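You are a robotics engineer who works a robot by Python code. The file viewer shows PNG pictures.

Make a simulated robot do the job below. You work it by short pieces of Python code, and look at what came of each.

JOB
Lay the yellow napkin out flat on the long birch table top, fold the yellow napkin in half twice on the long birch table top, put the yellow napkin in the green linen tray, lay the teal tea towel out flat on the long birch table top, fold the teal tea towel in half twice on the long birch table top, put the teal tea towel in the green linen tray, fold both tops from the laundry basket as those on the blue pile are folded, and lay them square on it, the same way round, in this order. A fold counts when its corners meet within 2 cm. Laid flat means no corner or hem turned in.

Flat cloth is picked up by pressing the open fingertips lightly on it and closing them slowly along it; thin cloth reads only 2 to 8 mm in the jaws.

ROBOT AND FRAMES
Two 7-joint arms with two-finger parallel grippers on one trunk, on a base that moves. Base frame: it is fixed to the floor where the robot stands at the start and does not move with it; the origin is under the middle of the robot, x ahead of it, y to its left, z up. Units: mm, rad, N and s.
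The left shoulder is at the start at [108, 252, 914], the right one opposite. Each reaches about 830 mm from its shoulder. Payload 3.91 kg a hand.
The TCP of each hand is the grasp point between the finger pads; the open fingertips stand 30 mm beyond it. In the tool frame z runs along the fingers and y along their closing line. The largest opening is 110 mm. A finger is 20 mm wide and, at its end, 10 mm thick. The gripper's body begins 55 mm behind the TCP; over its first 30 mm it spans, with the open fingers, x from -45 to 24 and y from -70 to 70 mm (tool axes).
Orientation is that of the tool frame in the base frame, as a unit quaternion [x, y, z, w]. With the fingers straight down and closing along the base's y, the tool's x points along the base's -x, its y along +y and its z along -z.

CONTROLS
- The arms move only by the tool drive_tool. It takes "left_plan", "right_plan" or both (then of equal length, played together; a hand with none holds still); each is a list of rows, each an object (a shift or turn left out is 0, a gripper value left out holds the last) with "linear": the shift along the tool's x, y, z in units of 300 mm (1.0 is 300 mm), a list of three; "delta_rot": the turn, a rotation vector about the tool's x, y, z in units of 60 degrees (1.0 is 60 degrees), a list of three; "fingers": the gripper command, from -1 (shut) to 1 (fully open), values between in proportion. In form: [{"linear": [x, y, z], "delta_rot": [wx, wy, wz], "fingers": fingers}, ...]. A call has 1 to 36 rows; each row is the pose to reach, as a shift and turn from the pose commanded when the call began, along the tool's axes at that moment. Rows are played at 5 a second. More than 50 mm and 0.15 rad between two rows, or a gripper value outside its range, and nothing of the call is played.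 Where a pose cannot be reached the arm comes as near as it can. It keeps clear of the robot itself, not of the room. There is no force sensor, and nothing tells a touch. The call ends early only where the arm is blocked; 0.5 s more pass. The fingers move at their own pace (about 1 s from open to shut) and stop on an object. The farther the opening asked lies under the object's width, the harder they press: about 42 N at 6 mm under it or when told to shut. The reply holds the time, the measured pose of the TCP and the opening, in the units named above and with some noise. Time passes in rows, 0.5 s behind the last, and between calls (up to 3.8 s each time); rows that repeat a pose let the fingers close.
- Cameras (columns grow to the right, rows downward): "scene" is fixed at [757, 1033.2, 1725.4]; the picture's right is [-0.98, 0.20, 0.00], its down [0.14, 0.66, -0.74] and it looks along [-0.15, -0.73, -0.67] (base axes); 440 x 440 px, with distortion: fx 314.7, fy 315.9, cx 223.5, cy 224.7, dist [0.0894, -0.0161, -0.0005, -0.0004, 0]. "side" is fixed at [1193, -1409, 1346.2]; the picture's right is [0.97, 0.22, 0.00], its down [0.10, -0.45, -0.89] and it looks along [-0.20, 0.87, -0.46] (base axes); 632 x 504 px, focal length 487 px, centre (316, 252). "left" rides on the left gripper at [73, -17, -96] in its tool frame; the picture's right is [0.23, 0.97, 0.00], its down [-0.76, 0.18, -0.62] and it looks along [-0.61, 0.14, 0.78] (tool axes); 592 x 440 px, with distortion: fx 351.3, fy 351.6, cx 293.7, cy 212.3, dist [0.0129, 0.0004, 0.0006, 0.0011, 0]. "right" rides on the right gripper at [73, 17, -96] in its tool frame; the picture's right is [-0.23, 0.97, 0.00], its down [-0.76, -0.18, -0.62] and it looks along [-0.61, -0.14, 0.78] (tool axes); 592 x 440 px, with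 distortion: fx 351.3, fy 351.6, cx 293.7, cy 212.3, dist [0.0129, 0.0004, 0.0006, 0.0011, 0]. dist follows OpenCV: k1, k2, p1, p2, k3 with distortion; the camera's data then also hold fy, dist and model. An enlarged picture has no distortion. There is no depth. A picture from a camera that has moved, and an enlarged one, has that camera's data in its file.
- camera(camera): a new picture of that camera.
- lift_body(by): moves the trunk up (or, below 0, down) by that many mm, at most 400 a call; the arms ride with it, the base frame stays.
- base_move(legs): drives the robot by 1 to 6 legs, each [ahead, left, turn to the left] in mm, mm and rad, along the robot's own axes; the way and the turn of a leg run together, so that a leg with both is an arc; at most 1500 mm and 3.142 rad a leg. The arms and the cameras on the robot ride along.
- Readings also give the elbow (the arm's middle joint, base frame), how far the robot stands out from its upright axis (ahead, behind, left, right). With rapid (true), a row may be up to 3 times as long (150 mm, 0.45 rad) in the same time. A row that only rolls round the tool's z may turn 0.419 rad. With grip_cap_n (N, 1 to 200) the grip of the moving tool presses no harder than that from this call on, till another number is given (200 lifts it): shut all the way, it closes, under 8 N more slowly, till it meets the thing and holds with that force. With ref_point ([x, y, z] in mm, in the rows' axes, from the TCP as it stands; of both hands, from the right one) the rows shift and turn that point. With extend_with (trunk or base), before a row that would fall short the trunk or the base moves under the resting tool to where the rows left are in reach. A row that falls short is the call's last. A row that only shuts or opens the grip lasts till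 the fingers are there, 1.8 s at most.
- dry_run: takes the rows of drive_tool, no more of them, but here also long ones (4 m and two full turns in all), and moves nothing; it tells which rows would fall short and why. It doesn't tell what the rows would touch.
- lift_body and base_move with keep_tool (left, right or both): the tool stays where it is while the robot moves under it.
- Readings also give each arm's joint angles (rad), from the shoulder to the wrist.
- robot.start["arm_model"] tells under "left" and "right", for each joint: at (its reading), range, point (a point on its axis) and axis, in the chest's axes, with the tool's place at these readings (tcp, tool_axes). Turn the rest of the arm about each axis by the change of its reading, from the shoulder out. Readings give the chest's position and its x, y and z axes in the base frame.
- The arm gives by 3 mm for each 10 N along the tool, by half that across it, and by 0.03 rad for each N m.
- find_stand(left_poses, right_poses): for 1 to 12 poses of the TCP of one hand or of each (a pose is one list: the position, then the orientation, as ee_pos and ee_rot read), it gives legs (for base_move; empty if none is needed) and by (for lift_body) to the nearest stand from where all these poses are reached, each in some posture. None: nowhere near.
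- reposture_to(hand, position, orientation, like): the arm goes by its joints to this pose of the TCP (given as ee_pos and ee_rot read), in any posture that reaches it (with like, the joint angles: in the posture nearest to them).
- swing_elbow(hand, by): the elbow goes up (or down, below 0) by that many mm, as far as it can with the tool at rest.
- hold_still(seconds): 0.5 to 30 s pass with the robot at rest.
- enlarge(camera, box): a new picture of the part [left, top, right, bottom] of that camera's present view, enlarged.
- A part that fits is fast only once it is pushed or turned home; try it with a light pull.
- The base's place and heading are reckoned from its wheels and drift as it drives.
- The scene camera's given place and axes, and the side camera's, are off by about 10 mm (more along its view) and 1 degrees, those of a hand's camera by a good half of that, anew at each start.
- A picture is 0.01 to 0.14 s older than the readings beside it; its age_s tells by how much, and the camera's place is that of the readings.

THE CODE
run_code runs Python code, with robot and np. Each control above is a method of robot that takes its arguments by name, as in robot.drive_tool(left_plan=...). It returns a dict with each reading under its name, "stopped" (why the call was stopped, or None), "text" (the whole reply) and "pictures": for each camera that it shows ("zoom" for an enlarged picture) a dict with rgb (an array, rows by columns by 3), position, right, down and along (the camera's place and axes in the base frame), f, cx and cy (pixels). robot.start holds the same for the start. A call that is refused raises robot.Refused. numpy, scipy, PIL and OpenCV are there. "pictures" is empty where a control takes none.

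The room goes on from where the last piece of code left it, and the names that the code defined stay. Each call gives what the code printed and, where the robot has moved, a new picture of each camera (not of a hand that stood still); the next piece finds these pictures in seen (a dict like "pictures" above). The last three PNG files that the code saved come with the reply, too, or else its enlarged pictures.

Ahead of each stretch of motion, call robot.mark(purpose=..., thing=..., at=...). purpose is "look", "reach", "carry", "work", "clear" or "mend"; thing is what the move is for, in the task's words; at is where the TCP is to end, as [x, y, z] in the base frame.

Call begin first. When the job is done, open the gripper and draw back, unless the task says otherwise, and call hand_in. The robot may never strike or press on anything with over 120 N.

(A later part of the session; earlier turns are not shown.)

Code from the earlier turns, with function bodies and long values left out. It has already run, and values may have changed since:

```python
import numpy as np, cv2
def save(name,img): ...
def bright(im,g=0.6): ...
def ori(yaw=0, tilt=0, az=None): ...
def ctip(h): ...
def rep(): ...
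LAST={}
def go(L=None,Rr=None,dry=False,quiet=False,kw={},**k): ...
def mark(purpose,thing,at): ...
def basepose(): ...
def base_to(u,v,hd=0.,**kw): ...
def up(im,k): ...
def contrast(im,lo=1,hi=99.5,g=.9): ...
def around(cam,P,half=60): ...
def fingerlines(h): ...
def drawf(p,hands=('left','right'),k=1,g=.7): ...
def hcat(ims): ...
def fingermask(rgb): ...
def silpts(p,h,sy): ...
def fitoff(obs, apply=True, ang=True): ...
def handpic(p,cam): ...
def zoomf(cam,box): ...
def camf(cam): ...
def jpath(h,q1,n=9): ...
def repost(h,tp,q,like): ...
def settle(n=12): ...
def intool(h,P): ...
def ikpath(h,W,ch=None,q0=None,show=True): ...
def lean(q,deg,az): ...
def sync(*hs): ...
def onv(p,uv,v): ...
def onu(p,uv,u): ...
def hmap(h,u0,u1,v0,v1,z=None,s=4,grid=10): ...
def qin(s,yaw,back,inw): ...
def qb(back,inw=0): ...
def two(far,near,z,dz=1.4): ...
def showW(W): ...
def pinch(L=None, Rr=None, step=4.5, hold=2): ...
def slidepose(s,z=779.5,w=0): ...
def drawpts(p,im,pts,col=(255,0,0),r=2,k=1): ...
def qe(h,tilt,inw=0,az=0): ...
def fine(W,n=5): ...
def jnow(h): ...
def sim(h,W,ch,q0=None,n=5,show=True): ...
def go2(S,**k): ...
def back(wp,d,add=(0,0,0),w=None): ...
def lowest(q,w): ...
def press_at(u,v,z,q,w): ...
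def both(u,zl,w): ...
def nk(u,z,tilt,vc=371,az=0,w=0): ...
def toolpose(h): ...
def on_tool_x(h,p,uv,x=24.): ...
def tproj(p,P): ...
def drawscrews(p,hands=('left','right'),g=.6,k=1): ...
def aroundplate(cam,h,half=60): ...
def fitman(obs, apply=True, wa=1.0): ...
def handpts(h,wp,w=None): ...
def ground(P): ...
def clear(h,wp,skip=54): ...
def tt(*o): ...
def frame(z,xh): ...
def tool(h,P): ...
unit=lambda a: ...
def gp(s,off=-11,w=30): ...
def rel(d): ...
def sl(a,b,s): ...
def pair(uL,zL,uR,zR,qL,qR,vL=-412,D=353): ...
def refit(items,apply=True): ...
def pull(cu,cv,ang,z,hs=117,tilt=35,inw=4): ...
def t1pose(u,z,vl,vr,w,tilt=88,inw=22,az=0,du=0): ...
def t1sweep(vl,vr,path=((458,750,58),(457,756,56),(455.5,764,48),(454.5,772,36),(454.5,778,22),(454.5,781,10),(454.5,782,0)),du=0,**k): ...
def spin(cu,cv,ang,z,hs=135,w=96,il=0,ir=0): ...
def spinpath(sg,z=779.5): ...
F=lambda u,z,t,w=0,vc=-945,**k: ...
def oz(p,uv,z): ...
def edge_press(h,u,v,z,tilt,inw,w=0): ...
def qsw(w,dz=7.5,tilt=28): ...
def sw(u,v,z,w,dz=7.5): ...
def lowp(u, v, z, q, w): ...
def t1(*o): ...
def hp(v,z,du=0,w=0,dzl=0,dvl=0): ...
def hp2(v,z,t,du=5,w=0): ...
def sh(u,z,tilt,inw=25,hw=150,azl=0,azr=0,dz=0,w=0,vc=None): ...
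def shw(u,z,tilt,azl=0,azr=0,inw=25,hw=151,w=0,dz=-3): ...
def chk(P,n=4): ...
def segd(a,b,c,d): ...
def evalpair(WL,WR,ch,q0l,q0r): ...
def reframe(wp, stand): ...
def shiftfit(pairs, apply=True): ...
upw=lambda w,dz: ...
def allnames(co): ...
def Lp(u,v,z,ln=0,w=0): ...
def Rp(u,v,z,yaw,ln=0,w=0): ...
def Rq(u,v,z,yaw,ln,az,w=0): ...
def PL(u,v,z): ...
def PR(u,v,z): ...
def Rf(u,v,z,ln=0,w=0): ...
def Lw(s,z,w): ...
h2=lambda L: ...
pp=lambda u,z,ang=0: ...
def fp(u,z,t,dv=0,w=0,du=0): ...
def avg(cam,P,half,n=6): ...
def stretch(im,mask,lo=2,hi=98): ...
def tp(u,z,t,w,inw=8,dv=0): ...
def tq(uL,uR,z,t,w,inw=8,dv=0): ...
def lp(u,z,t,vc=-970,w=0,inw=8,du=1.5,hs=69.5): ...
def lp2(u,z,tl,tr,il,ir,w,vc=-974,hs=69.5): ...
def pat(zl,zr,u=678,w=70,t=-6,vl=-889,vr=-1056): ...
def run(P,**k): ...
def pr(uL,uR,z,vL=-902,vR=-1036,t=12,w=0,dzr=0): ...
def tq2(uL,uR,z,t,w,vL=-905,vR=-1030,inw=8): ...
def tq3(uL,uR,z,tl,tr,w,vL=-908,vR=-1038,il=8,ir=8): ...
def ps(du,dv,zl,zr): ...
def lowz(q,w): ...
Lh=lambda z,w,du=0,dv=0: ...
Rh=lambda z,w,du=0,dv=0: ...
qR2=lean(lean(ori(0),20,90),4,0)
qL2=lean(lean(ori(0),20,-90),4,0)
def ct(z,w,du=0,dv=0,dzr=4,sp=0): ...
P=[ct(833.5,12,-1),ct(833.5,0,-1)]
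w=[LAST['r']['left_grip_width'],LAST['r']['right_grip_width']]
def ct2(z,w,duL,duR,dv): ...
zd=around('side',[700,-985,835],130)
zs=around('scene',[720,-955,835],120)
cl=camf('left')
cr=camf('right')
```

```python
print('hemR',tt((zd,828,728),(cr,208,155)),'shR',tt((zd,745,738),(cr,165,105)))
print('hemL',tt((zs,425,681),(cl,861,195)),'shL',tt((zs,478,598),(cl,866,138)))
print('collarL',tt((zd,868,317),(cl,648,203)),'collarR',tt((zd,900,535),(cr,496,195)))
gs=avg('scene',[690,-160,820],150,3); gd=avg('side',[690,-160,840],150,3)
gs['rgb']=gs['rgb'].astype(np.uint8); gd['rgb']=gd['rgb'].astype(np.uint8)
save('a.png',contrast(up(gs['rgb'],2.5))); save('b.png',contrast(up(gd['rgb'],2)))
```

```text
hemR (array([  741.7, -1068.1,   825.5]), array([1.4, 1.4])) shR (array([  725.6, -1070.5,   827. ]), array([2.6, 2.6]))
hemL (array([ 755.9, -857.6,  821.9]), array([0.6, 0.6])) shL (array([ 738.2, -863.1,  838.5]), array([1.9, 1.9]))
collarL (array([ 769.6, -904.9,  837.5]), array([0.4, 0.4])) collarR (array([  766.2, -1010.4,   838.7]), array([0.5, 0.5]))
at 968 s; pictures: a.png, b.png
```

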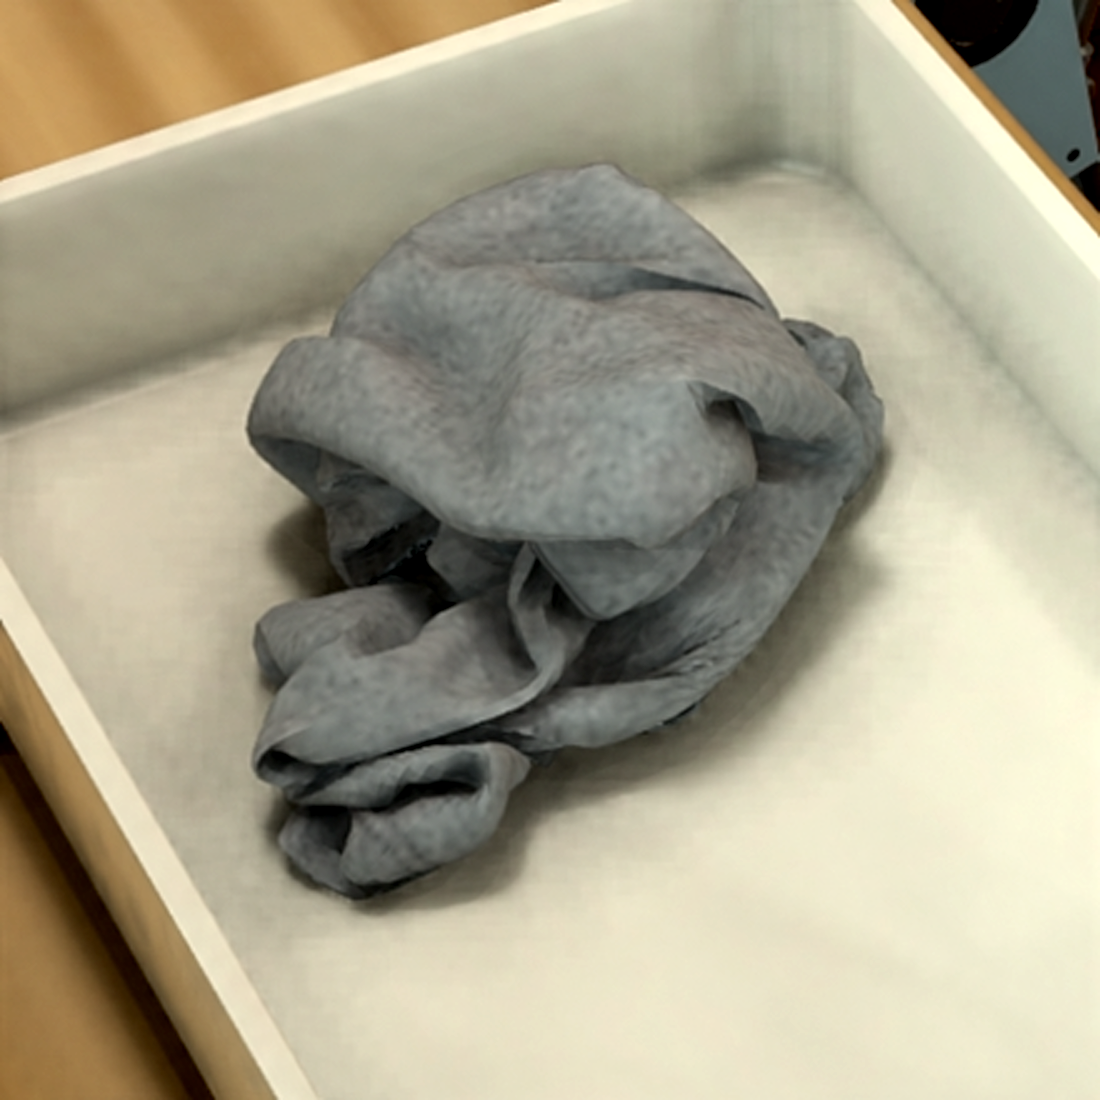

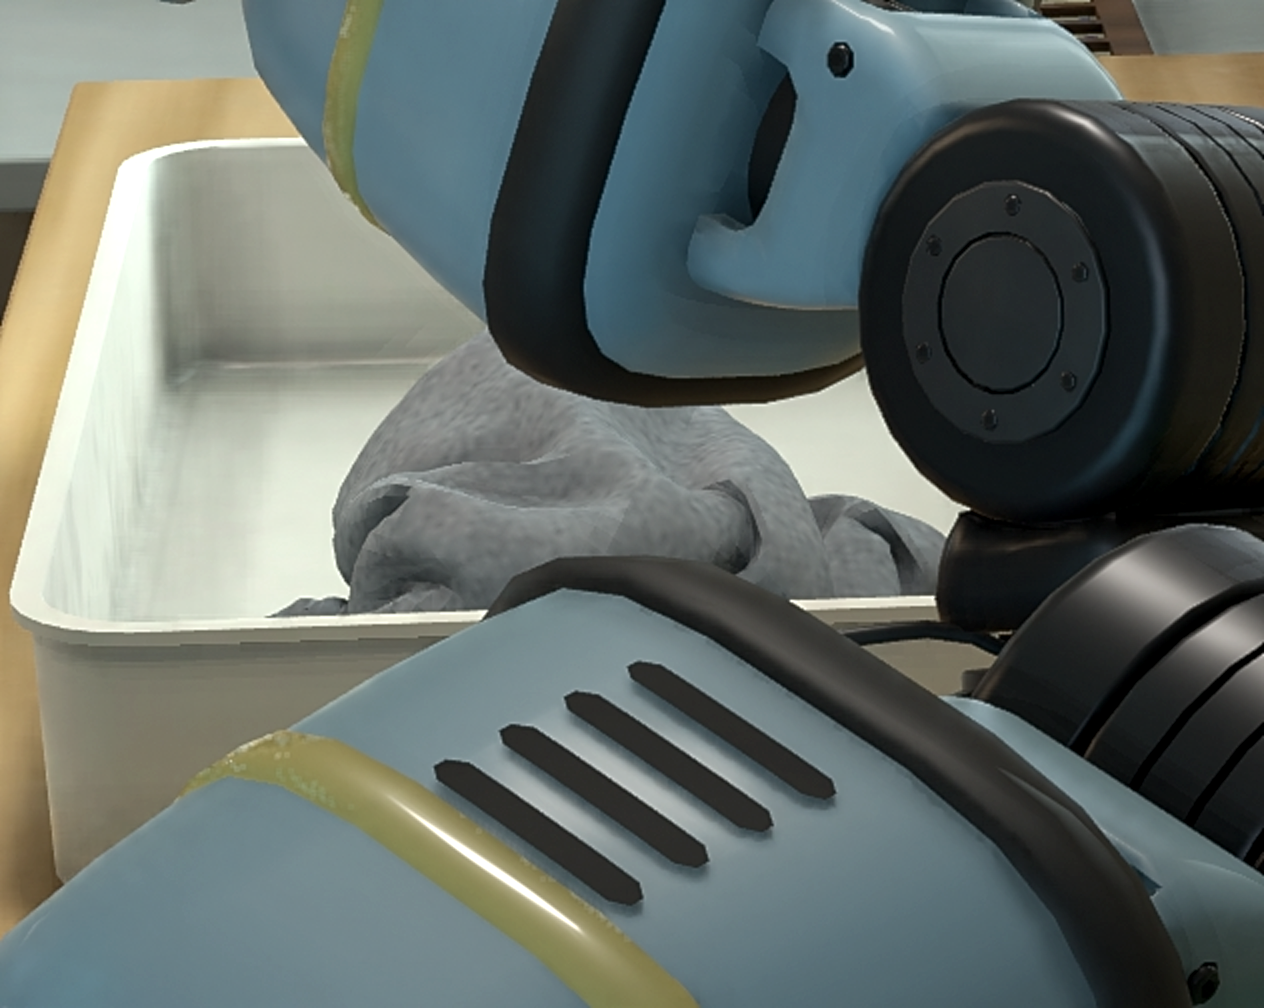

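```python
import inspect, types
names=[k for k,v in globals().items() if isinstance(v,types.FunctionType)]
print(names)
rep()
```

```text
['save', 'camR', 'Kof', 'ray', 'onz', 'proj', 'tri', 'ortho', 'gridon', 'zoom', 'bright', 'marks', 'tips', 'tp', 'least_squares', 'fix', 'Lp', 'Rp', 'px', 'resid', 'B', 'Tt', 'zoomf', 'camf', 'boxfor', 'omap', 'vplane', 'r2t', 't2r', 'ori', 'tcp_from_tip', 'upd', 'meas', 'cmd', 'tip', 'ctip', 'rep', 'rows_of', 'full', 'path', 'play', 'go', 'mark', 'basepose', 'base_to', 'lift', 'pose7', 'rod', 'fk', 'chest_at', 'chest_now', 'ik', 'up', 'contrast', 'T3', 'around', 'fingerlines', 'drawf', 'hcat', 'edt', 'map_coordinates', 'fingermask', 'silpts', 'fitoff', 'handpic', 'jpath', 'repost', 'h2', 'settle', 'intool', 'ikpath', 'lean', 'sync', 'onv', 'onu', 'hmap', 'qin', 'back', 'qb', 'sl', 'two', 'F', 'f', 'pr', 'showW', 'pinch', 'slidepose', 'ps', 'drawpts', 'qe', 'fine', 'jnow', 'sim', 'both', 'hp', 'go2', 'lowest', 'press_at', 'nk', 'toolpose', 'on_tool_x', 'tproj', 'drawscrews', 'aroundplate', 'fitman', 'handpts', 'ground', 'clear', 'tt', 't1', 'frame', 'tool', 'rel', 'unit', 'gp', 'pair', 'refit', 'pull', 't1pose', 't1sweep', 'spin', 'spinpath', 'oz', 'edge_press', 'Lh', 'qsw', 'sw', 'lowp', 'hp2', 'sh', 'shw', 'chk', 'run', 'segd', 'evalpair', 'reframe', 'shiftfit', 'upw', 'allnames', 'Rq', 'PL', 'PR', 'ct', 'Rf', 'Lw', 'pp', 'fp', 'avg', 'stretch', 'tq', 'lp', 'lp2', 'pat', 'tq2', 'tq3', 'lowz', 'Rh', 'ct2']
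l tip [ 785.7 -903.2  883.8] err [-0.7  0.3 -1.2] 0.006 w 15.3 j [ 1.87  0.16 -1.85  0.98  1.92 -1.01  0.71] el [ 546. -633. 1168.]
r tip [  782.4 -1009.    886.8] err [-0.7 -1.5 -1.2] 0.005 w 15.3 j [ 1.57  0.39 -1.24  1.15  1.42 -1.32  0.67] el [  517. -1264.  1092.]
at 968 s; pictures: none, as the robot has not moved
```

```python
import dis
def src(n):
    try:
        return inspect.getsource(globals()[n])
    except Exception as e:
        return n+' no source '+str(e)
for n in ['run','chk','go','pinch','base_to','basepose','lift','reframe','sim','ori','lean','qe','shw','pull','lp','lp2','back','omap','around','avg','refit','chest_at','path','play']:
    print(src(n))
```

```text
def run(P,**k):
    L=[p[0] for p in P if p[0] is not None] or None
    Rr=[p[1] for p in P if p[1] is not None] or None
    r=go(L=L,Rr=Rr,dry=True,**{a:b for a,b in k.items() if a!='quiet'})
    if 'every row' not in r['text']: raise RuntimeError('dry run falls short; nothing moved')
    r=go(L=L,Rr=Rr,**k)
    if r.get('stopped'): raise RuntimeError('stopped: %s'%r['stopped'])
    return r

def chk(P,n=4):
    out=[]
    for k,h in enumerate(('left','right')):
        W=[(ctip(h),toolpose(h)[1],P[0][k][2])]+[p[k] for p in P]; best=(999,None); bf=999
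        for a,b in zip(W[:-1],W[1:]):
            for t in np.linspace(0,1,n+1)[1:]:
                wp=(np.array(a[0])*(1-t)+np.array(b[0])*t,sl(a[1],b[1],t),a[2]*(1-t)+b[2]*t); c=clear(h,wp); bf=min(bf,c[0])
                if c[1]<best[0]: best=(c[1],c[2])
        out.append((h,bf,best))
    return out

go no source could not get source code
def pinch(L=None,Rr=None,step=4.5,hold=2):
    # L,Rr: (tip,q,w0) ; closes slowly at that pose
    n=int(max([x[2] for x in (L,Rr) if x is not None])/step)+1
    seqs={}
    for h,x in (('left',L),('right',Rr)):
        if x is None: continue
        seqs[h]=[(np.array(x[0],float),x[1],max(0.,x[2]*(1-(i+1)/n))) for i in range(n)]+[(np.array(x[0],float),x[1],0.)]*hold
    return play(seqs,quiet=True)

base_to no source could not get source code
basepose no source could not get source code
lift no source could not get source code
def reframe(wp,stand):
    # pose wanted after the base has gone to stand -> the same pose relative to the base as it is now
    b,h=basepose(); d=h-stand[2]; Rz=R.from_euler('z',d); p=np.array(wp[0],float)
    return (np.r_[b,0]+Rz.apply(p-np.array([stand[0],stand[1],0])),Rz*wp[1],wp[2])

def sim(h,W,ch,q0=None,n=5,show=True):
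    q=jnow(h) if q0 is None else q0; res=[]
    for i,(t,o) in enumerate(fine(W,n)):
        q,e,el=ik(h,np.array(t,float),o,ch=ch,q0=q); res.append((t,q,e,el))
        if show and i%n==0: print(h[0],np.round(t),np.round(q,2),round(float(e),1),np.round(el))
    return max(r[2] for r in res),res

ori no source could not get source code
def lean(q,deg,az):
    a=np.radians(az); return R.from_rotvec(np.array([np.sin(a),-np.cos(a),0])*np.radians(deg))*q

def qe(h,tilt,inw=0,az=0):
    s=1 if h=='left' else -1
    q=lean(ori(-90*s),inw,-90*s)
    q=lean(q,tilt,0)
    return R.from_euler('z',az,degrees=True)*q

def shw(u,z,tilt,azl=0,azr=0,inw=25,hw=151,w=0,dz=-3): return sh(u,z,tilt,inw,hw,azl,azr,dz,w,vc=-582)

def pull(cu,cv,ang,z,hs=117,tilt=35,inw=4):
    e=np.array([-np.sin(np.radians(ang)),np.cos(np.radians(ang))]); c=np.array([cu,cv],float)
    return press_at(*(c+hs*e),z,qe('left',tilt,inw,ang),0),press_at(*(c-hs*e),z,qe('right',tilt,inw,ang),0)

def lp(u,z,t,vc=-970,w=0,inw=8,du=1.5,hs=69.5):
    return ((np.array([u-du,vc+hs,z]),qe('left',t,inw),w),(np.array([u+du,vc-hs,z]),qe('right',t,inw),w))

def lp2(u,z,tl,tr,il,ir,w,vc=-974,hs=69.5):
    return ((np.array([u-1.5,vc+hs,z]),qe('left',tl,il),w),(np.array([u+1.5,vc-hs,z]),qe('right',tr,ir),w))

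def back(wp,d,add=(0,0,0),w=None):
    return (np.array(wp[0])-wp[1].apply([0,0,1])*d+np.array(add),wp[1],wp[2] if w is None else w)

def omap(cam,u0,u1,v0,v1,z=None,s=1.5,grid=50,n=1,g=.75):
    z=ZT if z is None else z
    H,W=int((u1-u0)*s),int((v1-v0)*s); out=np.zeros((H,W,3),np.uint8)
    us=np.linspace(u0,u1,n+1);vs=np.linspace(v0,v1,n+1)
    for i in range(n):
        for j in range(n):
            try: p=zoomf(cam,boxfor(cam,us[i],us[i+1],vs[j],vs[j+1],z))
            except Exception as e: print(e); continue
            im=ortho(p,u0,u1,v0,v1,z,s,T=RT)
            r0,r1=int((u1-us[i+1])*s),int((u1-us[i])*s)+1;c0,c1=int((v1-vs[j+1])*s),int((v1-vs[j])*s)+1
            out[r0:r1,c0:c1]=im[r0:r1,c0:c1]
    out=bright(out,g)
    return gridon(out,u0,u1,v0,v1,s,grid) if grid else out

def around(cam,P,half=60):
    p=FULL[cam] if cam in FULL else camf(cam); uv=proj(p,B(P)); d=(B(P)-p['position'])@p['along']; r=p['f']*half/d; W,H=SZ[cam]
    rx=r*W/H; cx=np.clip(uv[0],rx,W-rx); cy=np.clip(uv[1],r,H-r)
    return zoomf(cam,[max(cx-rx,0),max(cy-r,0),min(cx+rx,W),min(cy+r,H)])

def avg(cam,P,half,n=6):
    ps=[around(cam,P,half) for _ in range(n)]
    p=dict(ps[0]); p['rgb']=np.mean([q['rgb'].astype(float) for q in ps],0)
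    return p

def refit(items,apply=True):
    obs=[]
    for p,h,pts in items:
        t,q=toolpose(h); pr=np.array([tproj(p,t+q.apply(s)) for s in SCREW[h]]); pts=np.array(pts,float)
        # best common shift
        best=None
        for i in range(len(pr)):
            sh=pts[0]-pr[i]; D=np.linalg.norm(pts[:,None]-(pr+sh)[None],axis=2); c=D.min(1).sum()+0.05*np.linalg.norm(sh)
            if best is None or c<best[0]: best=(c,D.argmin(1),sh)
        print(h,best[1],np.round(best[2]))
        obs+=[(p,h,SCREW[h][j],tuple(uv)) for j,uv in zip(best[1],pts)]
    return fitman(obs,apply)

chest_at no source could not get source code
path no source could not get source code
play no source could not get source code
at 968 s; pictures: none, as the robot has not moved
```

```python
gs=avg('scene',np.array([690,-130,830]),45,6)
gd=avg('side',np.array([690,-130,830]),45,6)
print(type(gs), gs.keys() if hasattr(gs,'keys') else None)
save('gs',bright(gs['rgb'].astype(np.uint8)) if False else np.clip(gs['rgb'],0,255).astype(np.uint8))
save('gd',np.clip(gd['rgb'],0,255).astype(np.uint8))
```

```text
<class 'dict'> dict_keys(['position', 'right', 'down', 'along', 'f', 'cx', 'cy', 'age_s', 'rgb'])
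Traceback (most recent call last):
  File "code450", line 5, in <module>
    save('gs',bright(gs['rgb'].astype(np.uint8)) if False else np.clip(gs['rgb'],0,255).astype(np.uint8))
    ~~~~^^^^^^^^^^^^^^^^^^^^^^^^^^^^^^^^^^^^^^^^^^^^^^^^^^^^^^^^^^^^^^^^^^^^^^^^^^^^^^^^^^^^^^^^^^^^^^^^^
ValueError: unknown file extension:
at 968 s; pictures: 1930_zoom.png, 1931_zoom.png, 1932_zoom.png
```

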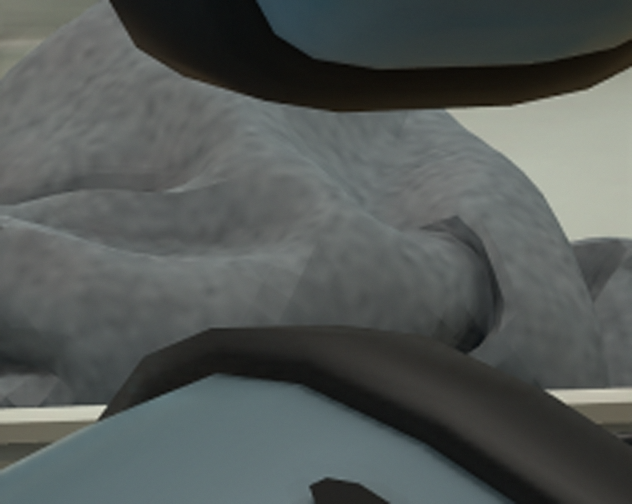

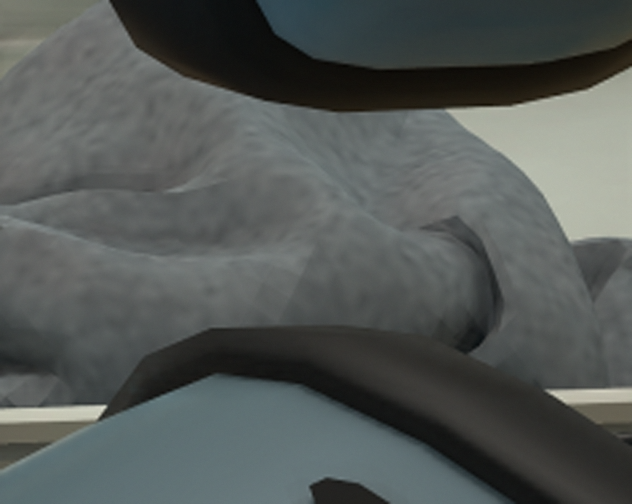

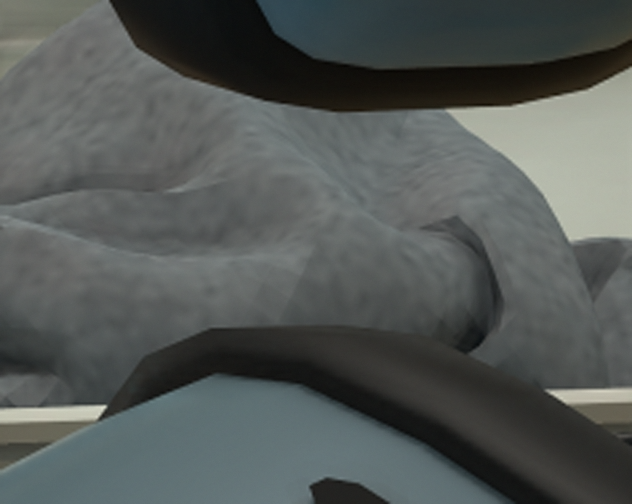

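```python
gs=avg('scene',np.array([690,-160,830]),170,6)
im=np.clip(gs['rgb'],0,255).astype(np.uint8)
print(im.shape)
save('gs.png',up(contrast(im),2))
save('full.png',hcat([up(camf('scene')['rgb'],1),camf('side')['rgb']]))
```

```text
(440, 440, 3)
at 968 s; pictures: gs.png, full.png
```

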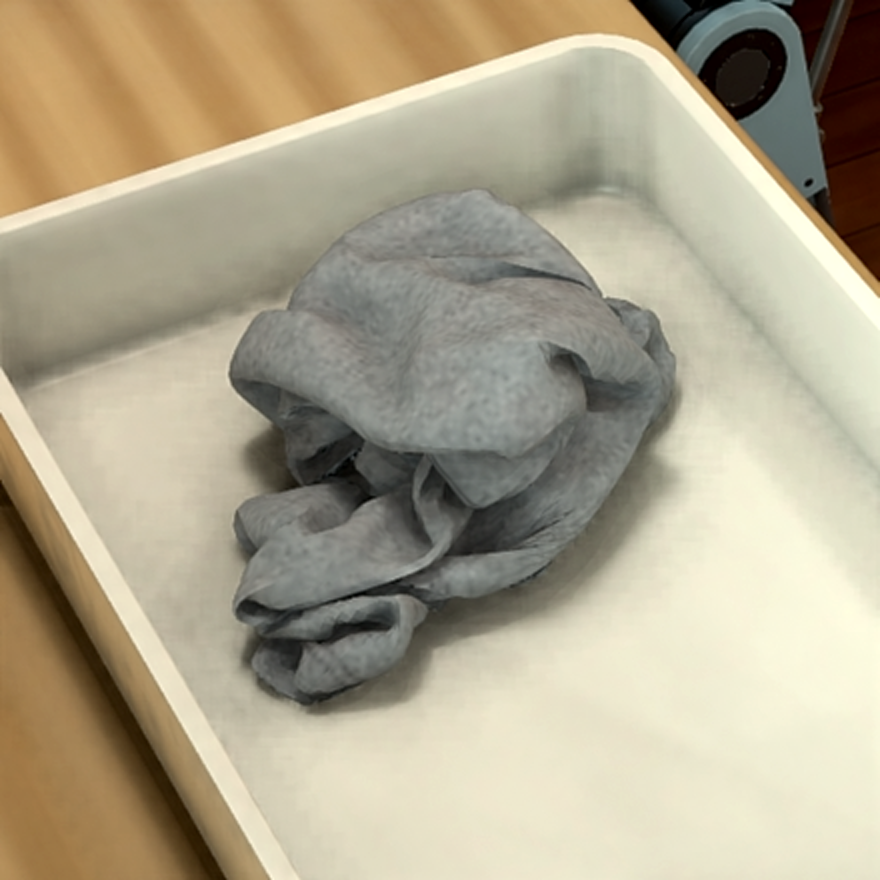

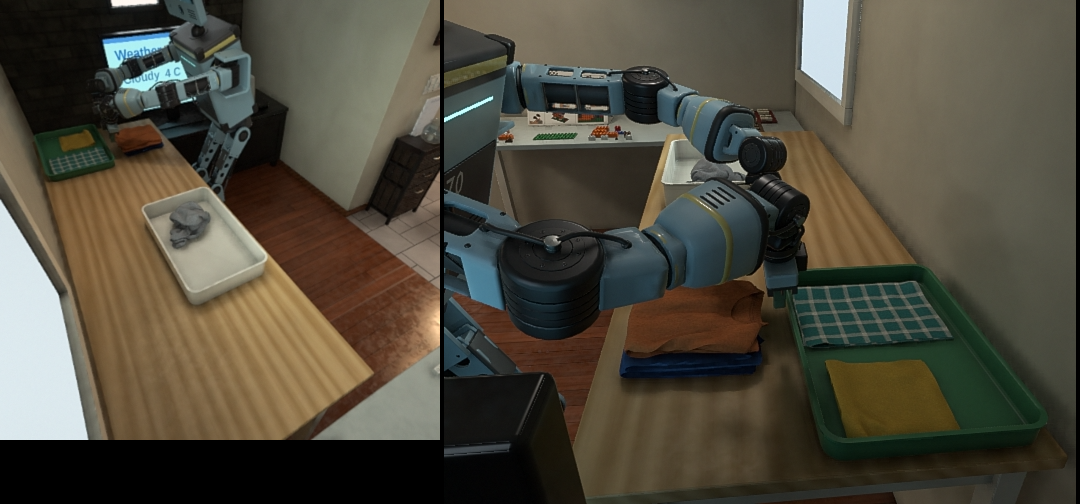

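```python
ims=[]
for P in [(765,-100,810),(690,-150,830),(760,-200,820)]:
    p=avg('scene',np.array(P),75,8)
    im=np.clip(p['rgb'],0,255).astype(np.uint8)
    ims.append(p)
    a=p['rgb']; lo,hi=30,190
    b=np.clip((a-lo)/(hi-lo),0,1)**0.85*255
    save('g%d.png'%len(ims),up(b.astype(np.uint8),2))
gz=ims
```

```text
at 968 s; pictures: g1.png, g2.png, g3.png
```

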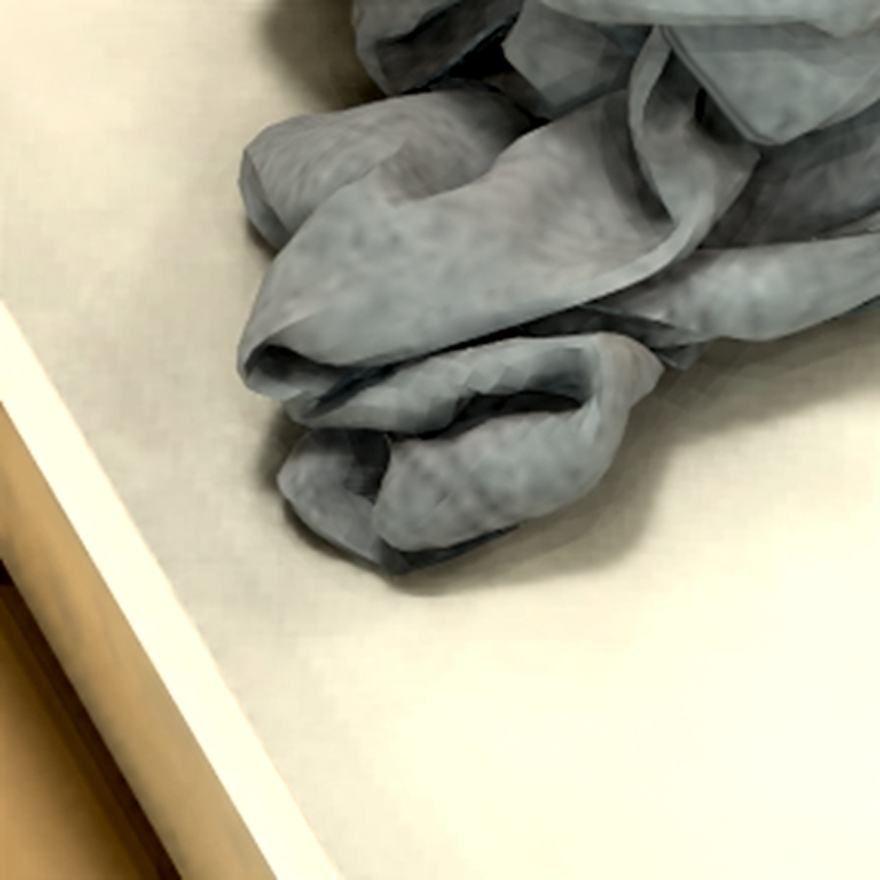

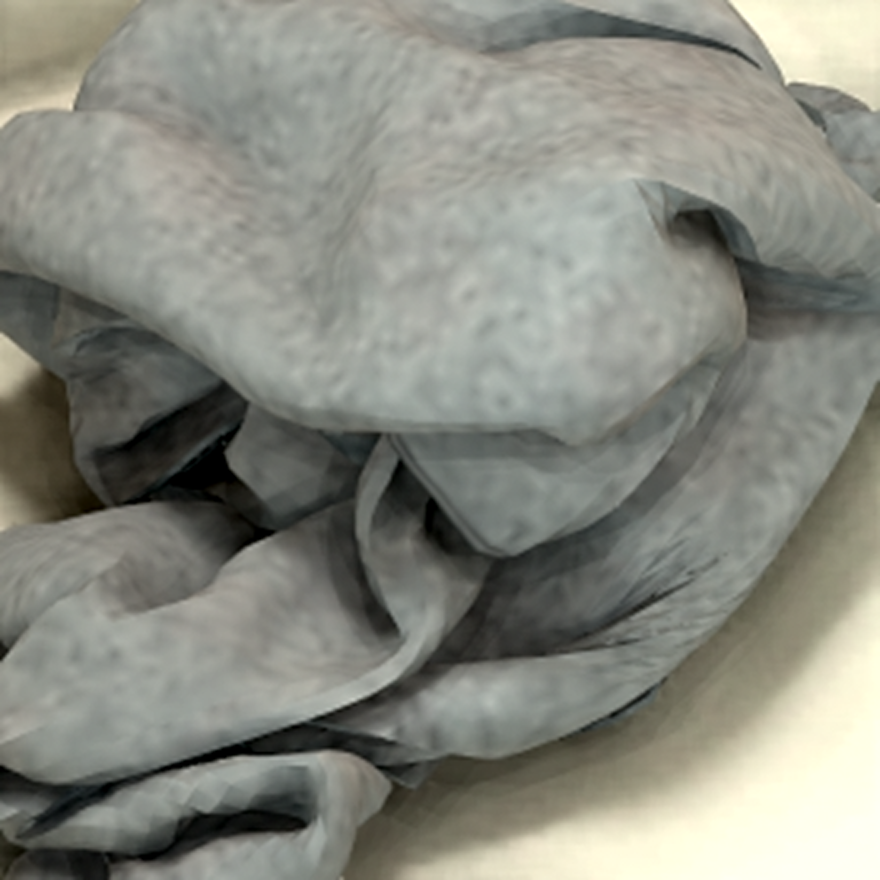

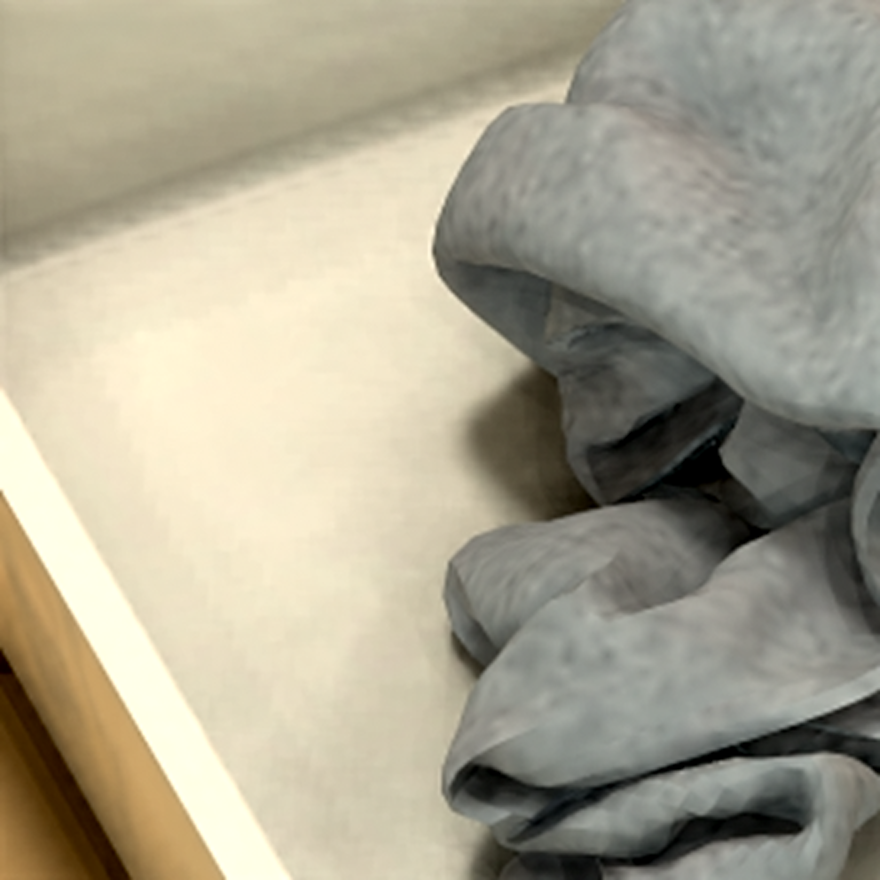

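```python
stand=(170,-560,0.0)
Lw_=(np.array([615,-185,965.]),lean(ori(0),0,0),50)
Rw_=(np.array([600,-740,1000.]),lean(lean(ori(0),20,90),25,0),50)
l1=(ctip('left')+np.array([-10,5,45]),toolpose('left')[1],20)
r1=(ctip('right')+np.array([-10,-5,45]),toolpose('right')[1],20)
P=[(l1,r1),(reframe(Lw_,stand),reframe(Rw_,stand))]
print(chk(P))
r=go(L=[p[0] for p in P],Rr=[p[1] for p in P],dry=True)
print(r['text'][:300])
print(basepose())
```

```text
[('left', 108.5, (128.4, array([ 816., -807.,  954.]))), ('right', 111.4, (131.7, array([  812., -1104.,   958.])))]
dry 12 rows: every row is in reach
every row is in reach
(array([ 164.01354739, -911.47360344]), np.float64(-0.006634529627784103))
at 968 s; pictures: scene, side
```

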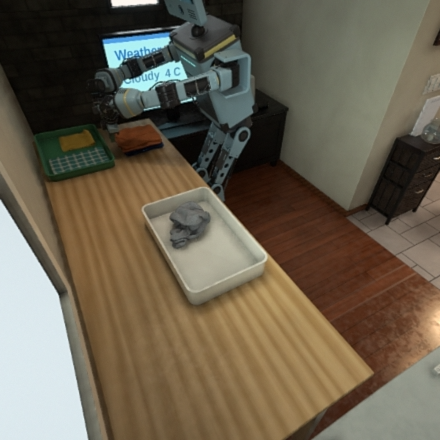

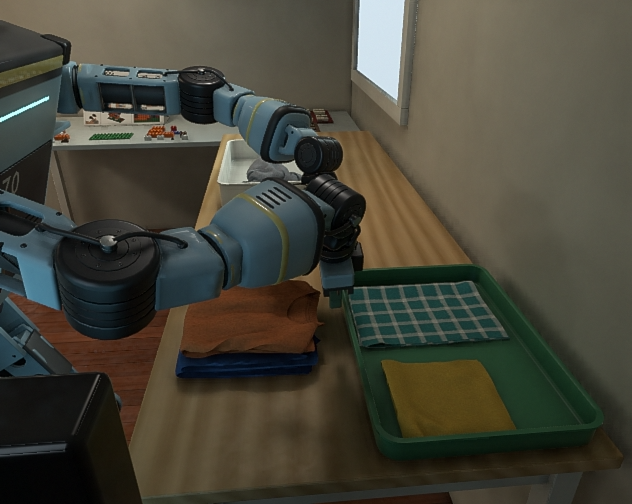

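```python
mark('reach','grey top',(615,-185,965))
run(P,v=42,vr=0.12,vw=10)
r=base_to(*stand)
print(r.get('stopped'))
rep(); print(basepose())
pl=camf('left')
save('l.png',up(bright(pl['rgb'],0.8),2))
```

```text
dry 12 rows: every row is in reach
l tip [ 611.5 -538.5  964. ] err [ 0.1  0.9 -1. ] 0.004 w 50.4 j [ 2.35  1.15 -2.13  1.92  1.68 -1.36  0.7 ] el [ 364. -368. 1247.]
r tip [  593.4 -1095.8   999.6] err [ 0.5 -1.4 -0.4] 0.004 w 50.2 j [ 1.51  1.1  -1.13  2.39  1.2  -1.27  1.19] el [  379. -1450.  1135.]
base (array([ 171.19724905, -561.29145879]), np.float64(-0.0016345296277840982)) None
None
l tip [ 613.2 -186.9  963.8] err [0. 0. 0.] 0.000 w 50.4 j [ 2.35  1.15 -2.13  1.92  1.68 -1.36  0.7 ] el [ 367.  -19. 1249.]
r tip [ 596.3 -744.   999.4] err [0. 0. 0.] 0.000 w 50.2 j [ 1.51  1.1  -1.13  2.39  1.2  -1.27  1.19] el [  387. -1098.  1133.]
(array([ 171.19724905, -561.29145879]), np.float64(-0.0016345296277840982))
at 974 s; pictures: scene, right, left, side, l.png
```

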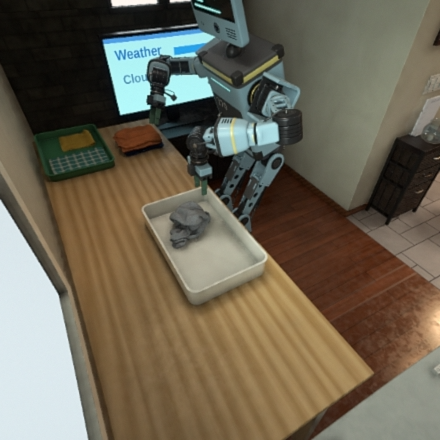

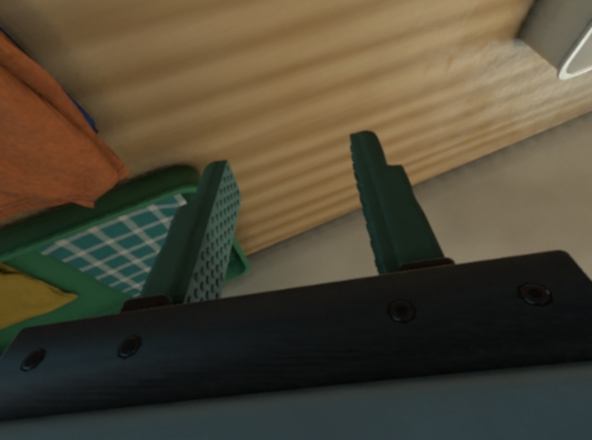

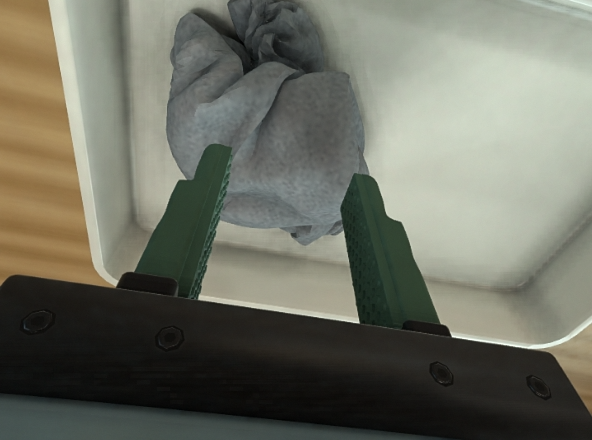

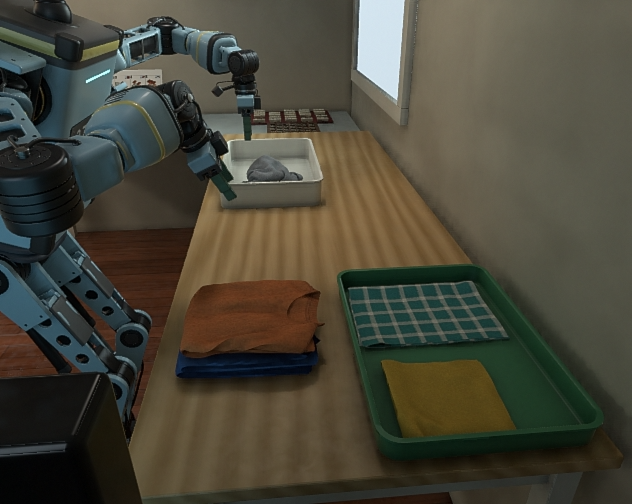

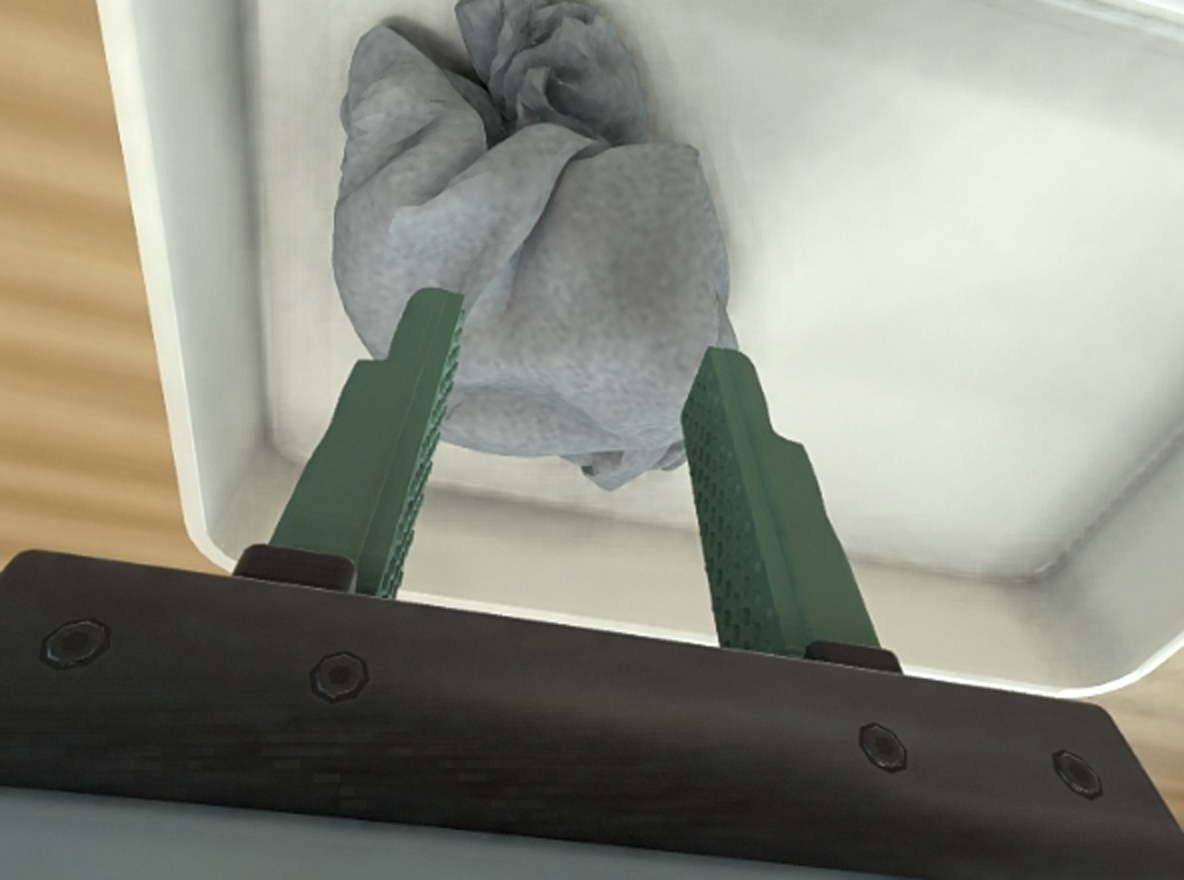

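```python
def avgbox(cam,box,n=6):
    ps=[zoomf(cam,box) for _ in range(n)]
    p=dict(ps[0]); p['rgb']=np.mean([q['rgb'].astype(float) for q in ps],0); return p
def st(a,lo=None,hi=None,g=0.85):
    a=np.asarray(a,float)
    lo=np.percentile(a,0.5) if lo is None else lo; hi=np.percentile(a,75) if hi is None else hi
    return (np.clip((a-lo)/(hi-lo),0,1)**g*255).astype(np.uint8)
la=avgbox('left',[200,0,360,119]); save('a.png',up(st(la['rgb'],10,150),2))
lb=avgbox('left',[150,0,400,186]); save('b.png',up(st(lb['rgb'],10,170),2))
sd=avg('side',np.array([690,-160,840]),130,8); save('c.png',up(st(sd['rgb'],20,150),2))
```

```text
at 974 s; pictures: a.png, b.png, c.png
```

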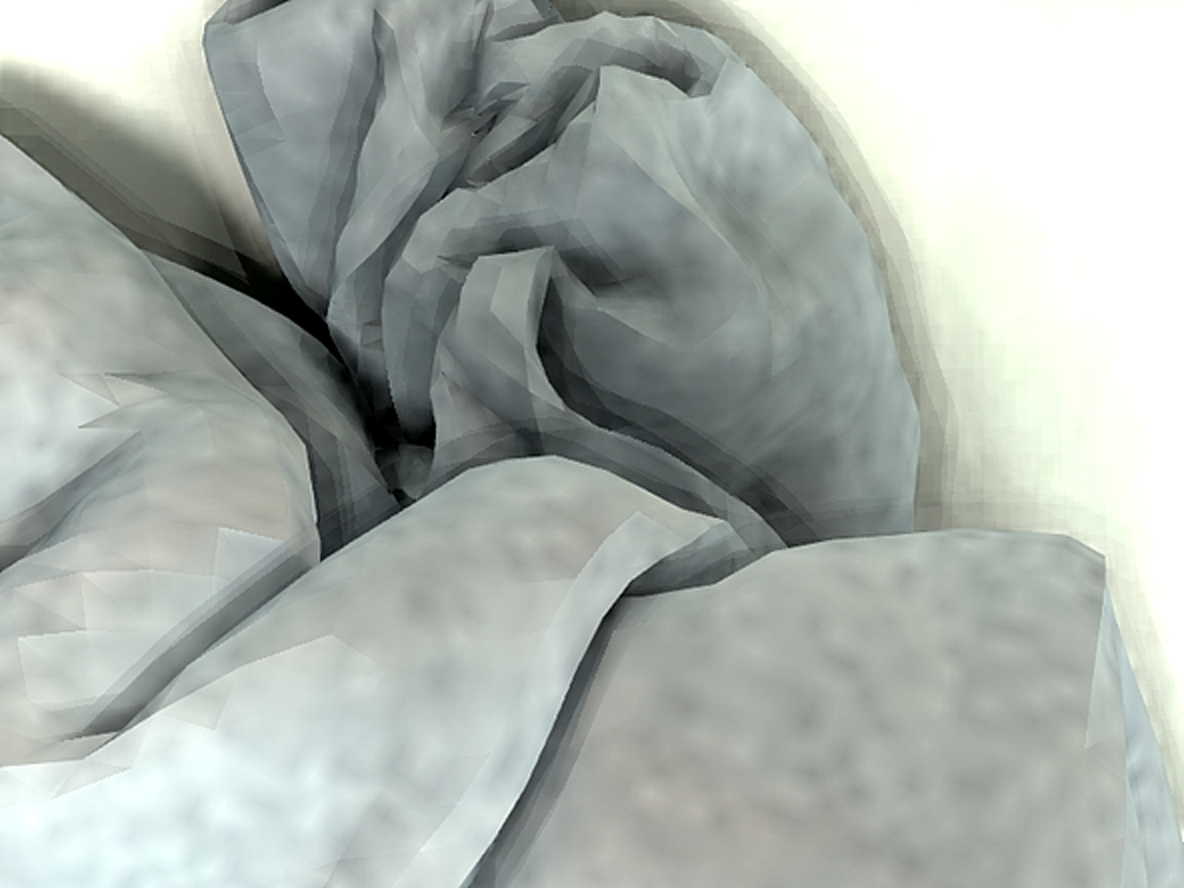

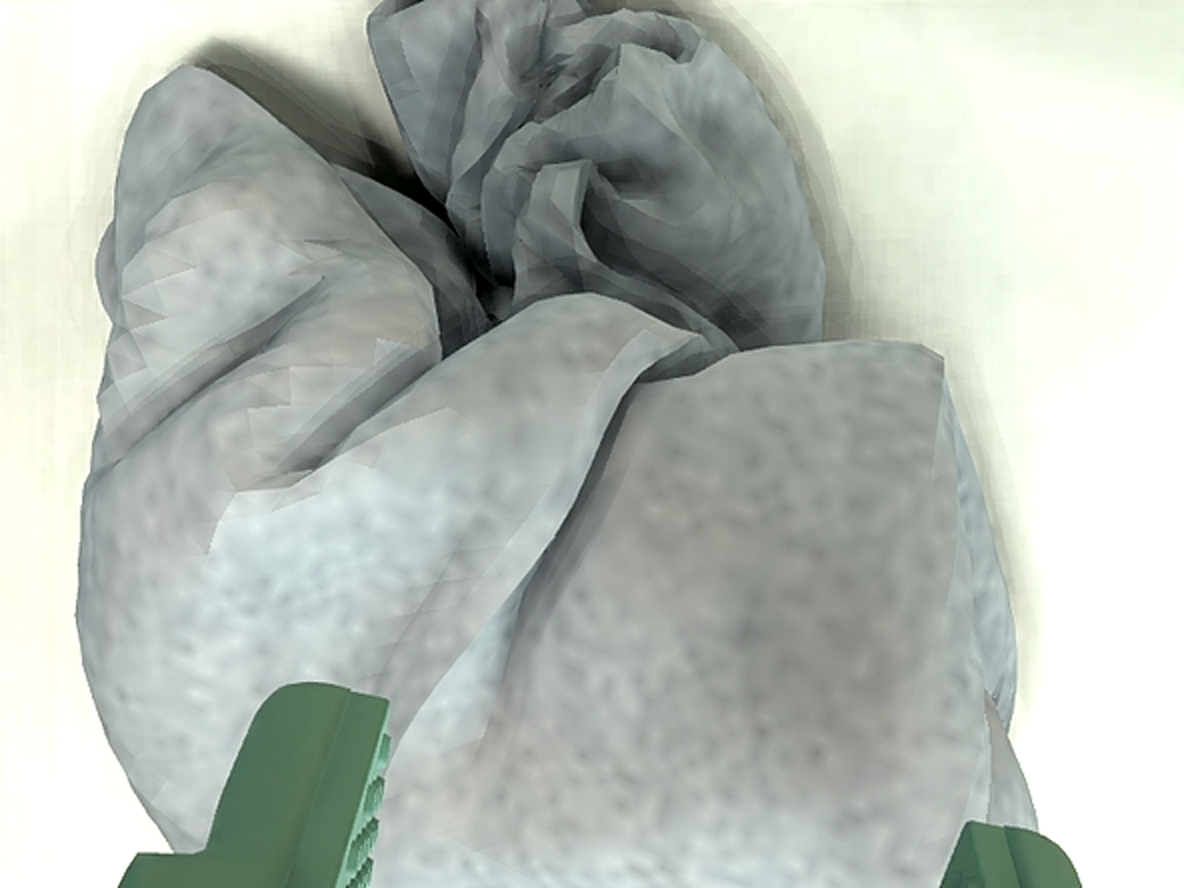

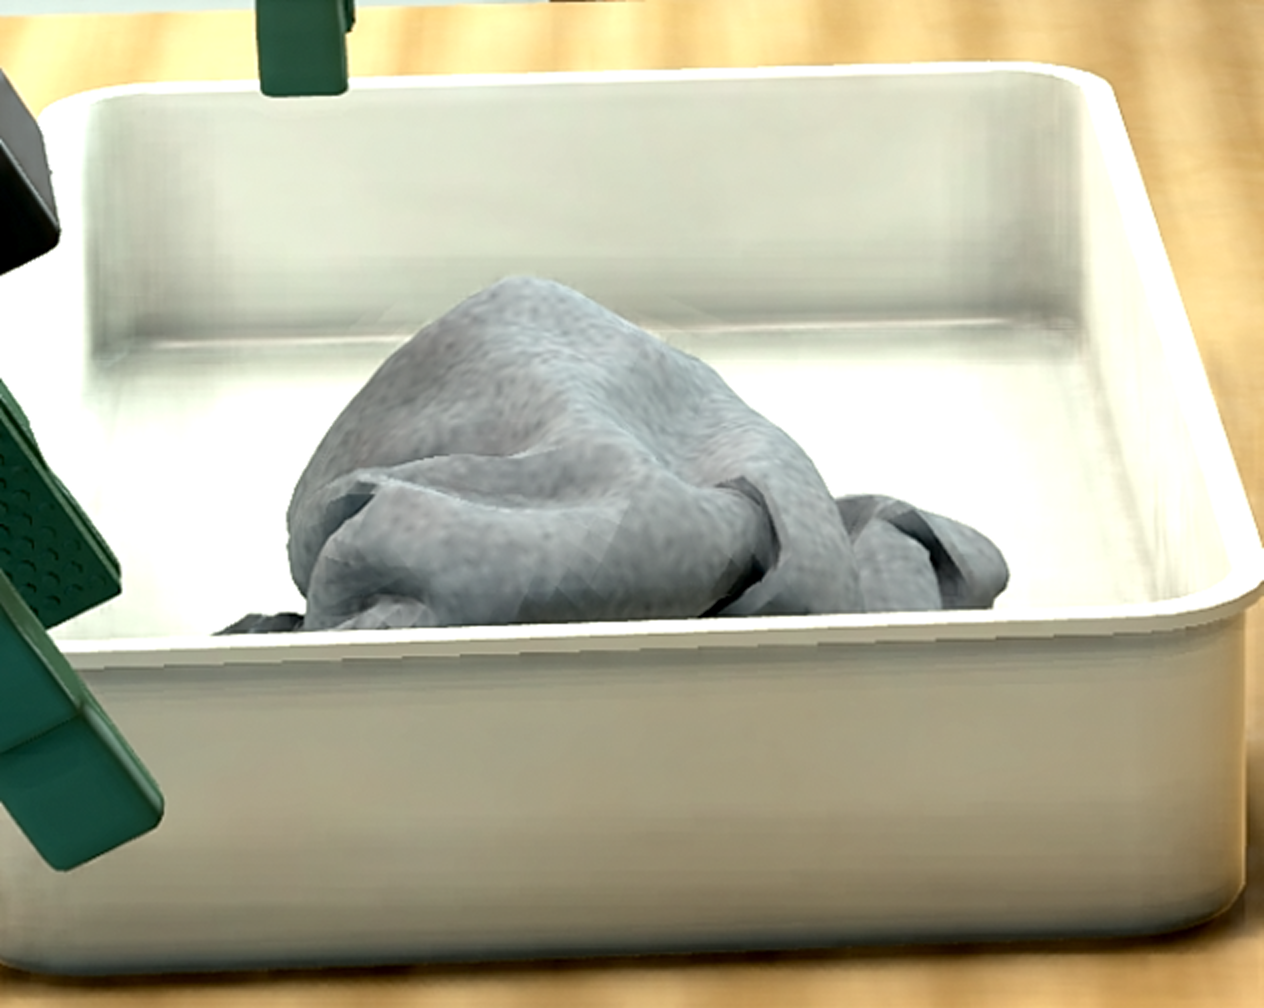

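```python
print(oz(gz[0],(500/2,470/2),805), oz(gz[0],(400/2,260/2),825), oz(gz[0],(330/2,160/2),815))
mark('reach','grey top',(770,-85,925))
P=[((np.array([768,-85,930.]),lean(ori(0),8,0),45),None)]
run(P,v=42)
rep()
pl=camf('left')
save('l.png',up(bright(pl['rgb'],0.8),2))
```

```text
[757.1 -93.1 805. ] [ 758.2 -128.6  825. ] [ 756.  -167.1  815. ]
dry 6 rows: every row is in reach
l tip [765.6 -85.6 929.1] err [-2.4 -0.5 -0.9] 0.003 w 45.2 j [ 2.07  0.91 -2.03  1.14  1.78 -1.18  0.18] el [ 436.  -65. 1222.]
r tip [ 596.3 -745.5  999.9] err [-0.1 -1.6  0.4] 0.003 w 50.2 j [ 1.49  1.1  -1.14  2.38  1.19 -1.26  1.19] el [  383. -1099.  1138.]
l tip [765.6 -85.6 929.1] err [-2.4 -0.5 -0.9] 0.003 w 45.2 j [ 2.07  0.91 -2.03  1.14  1.78 -1.18  0.18] el [ 436.  -65. 1222.]
r tip [ 596.3 -745.5  999.9] err [-0.1 -1.6  0.4] 0.003 w 50.2 j [ 1.49  1.1  -1.14  2.38  1.19 -1.26  1.19] el [  383. -1099.  1138.]
at 976 s; pictures: scene, left, side, l.png
```

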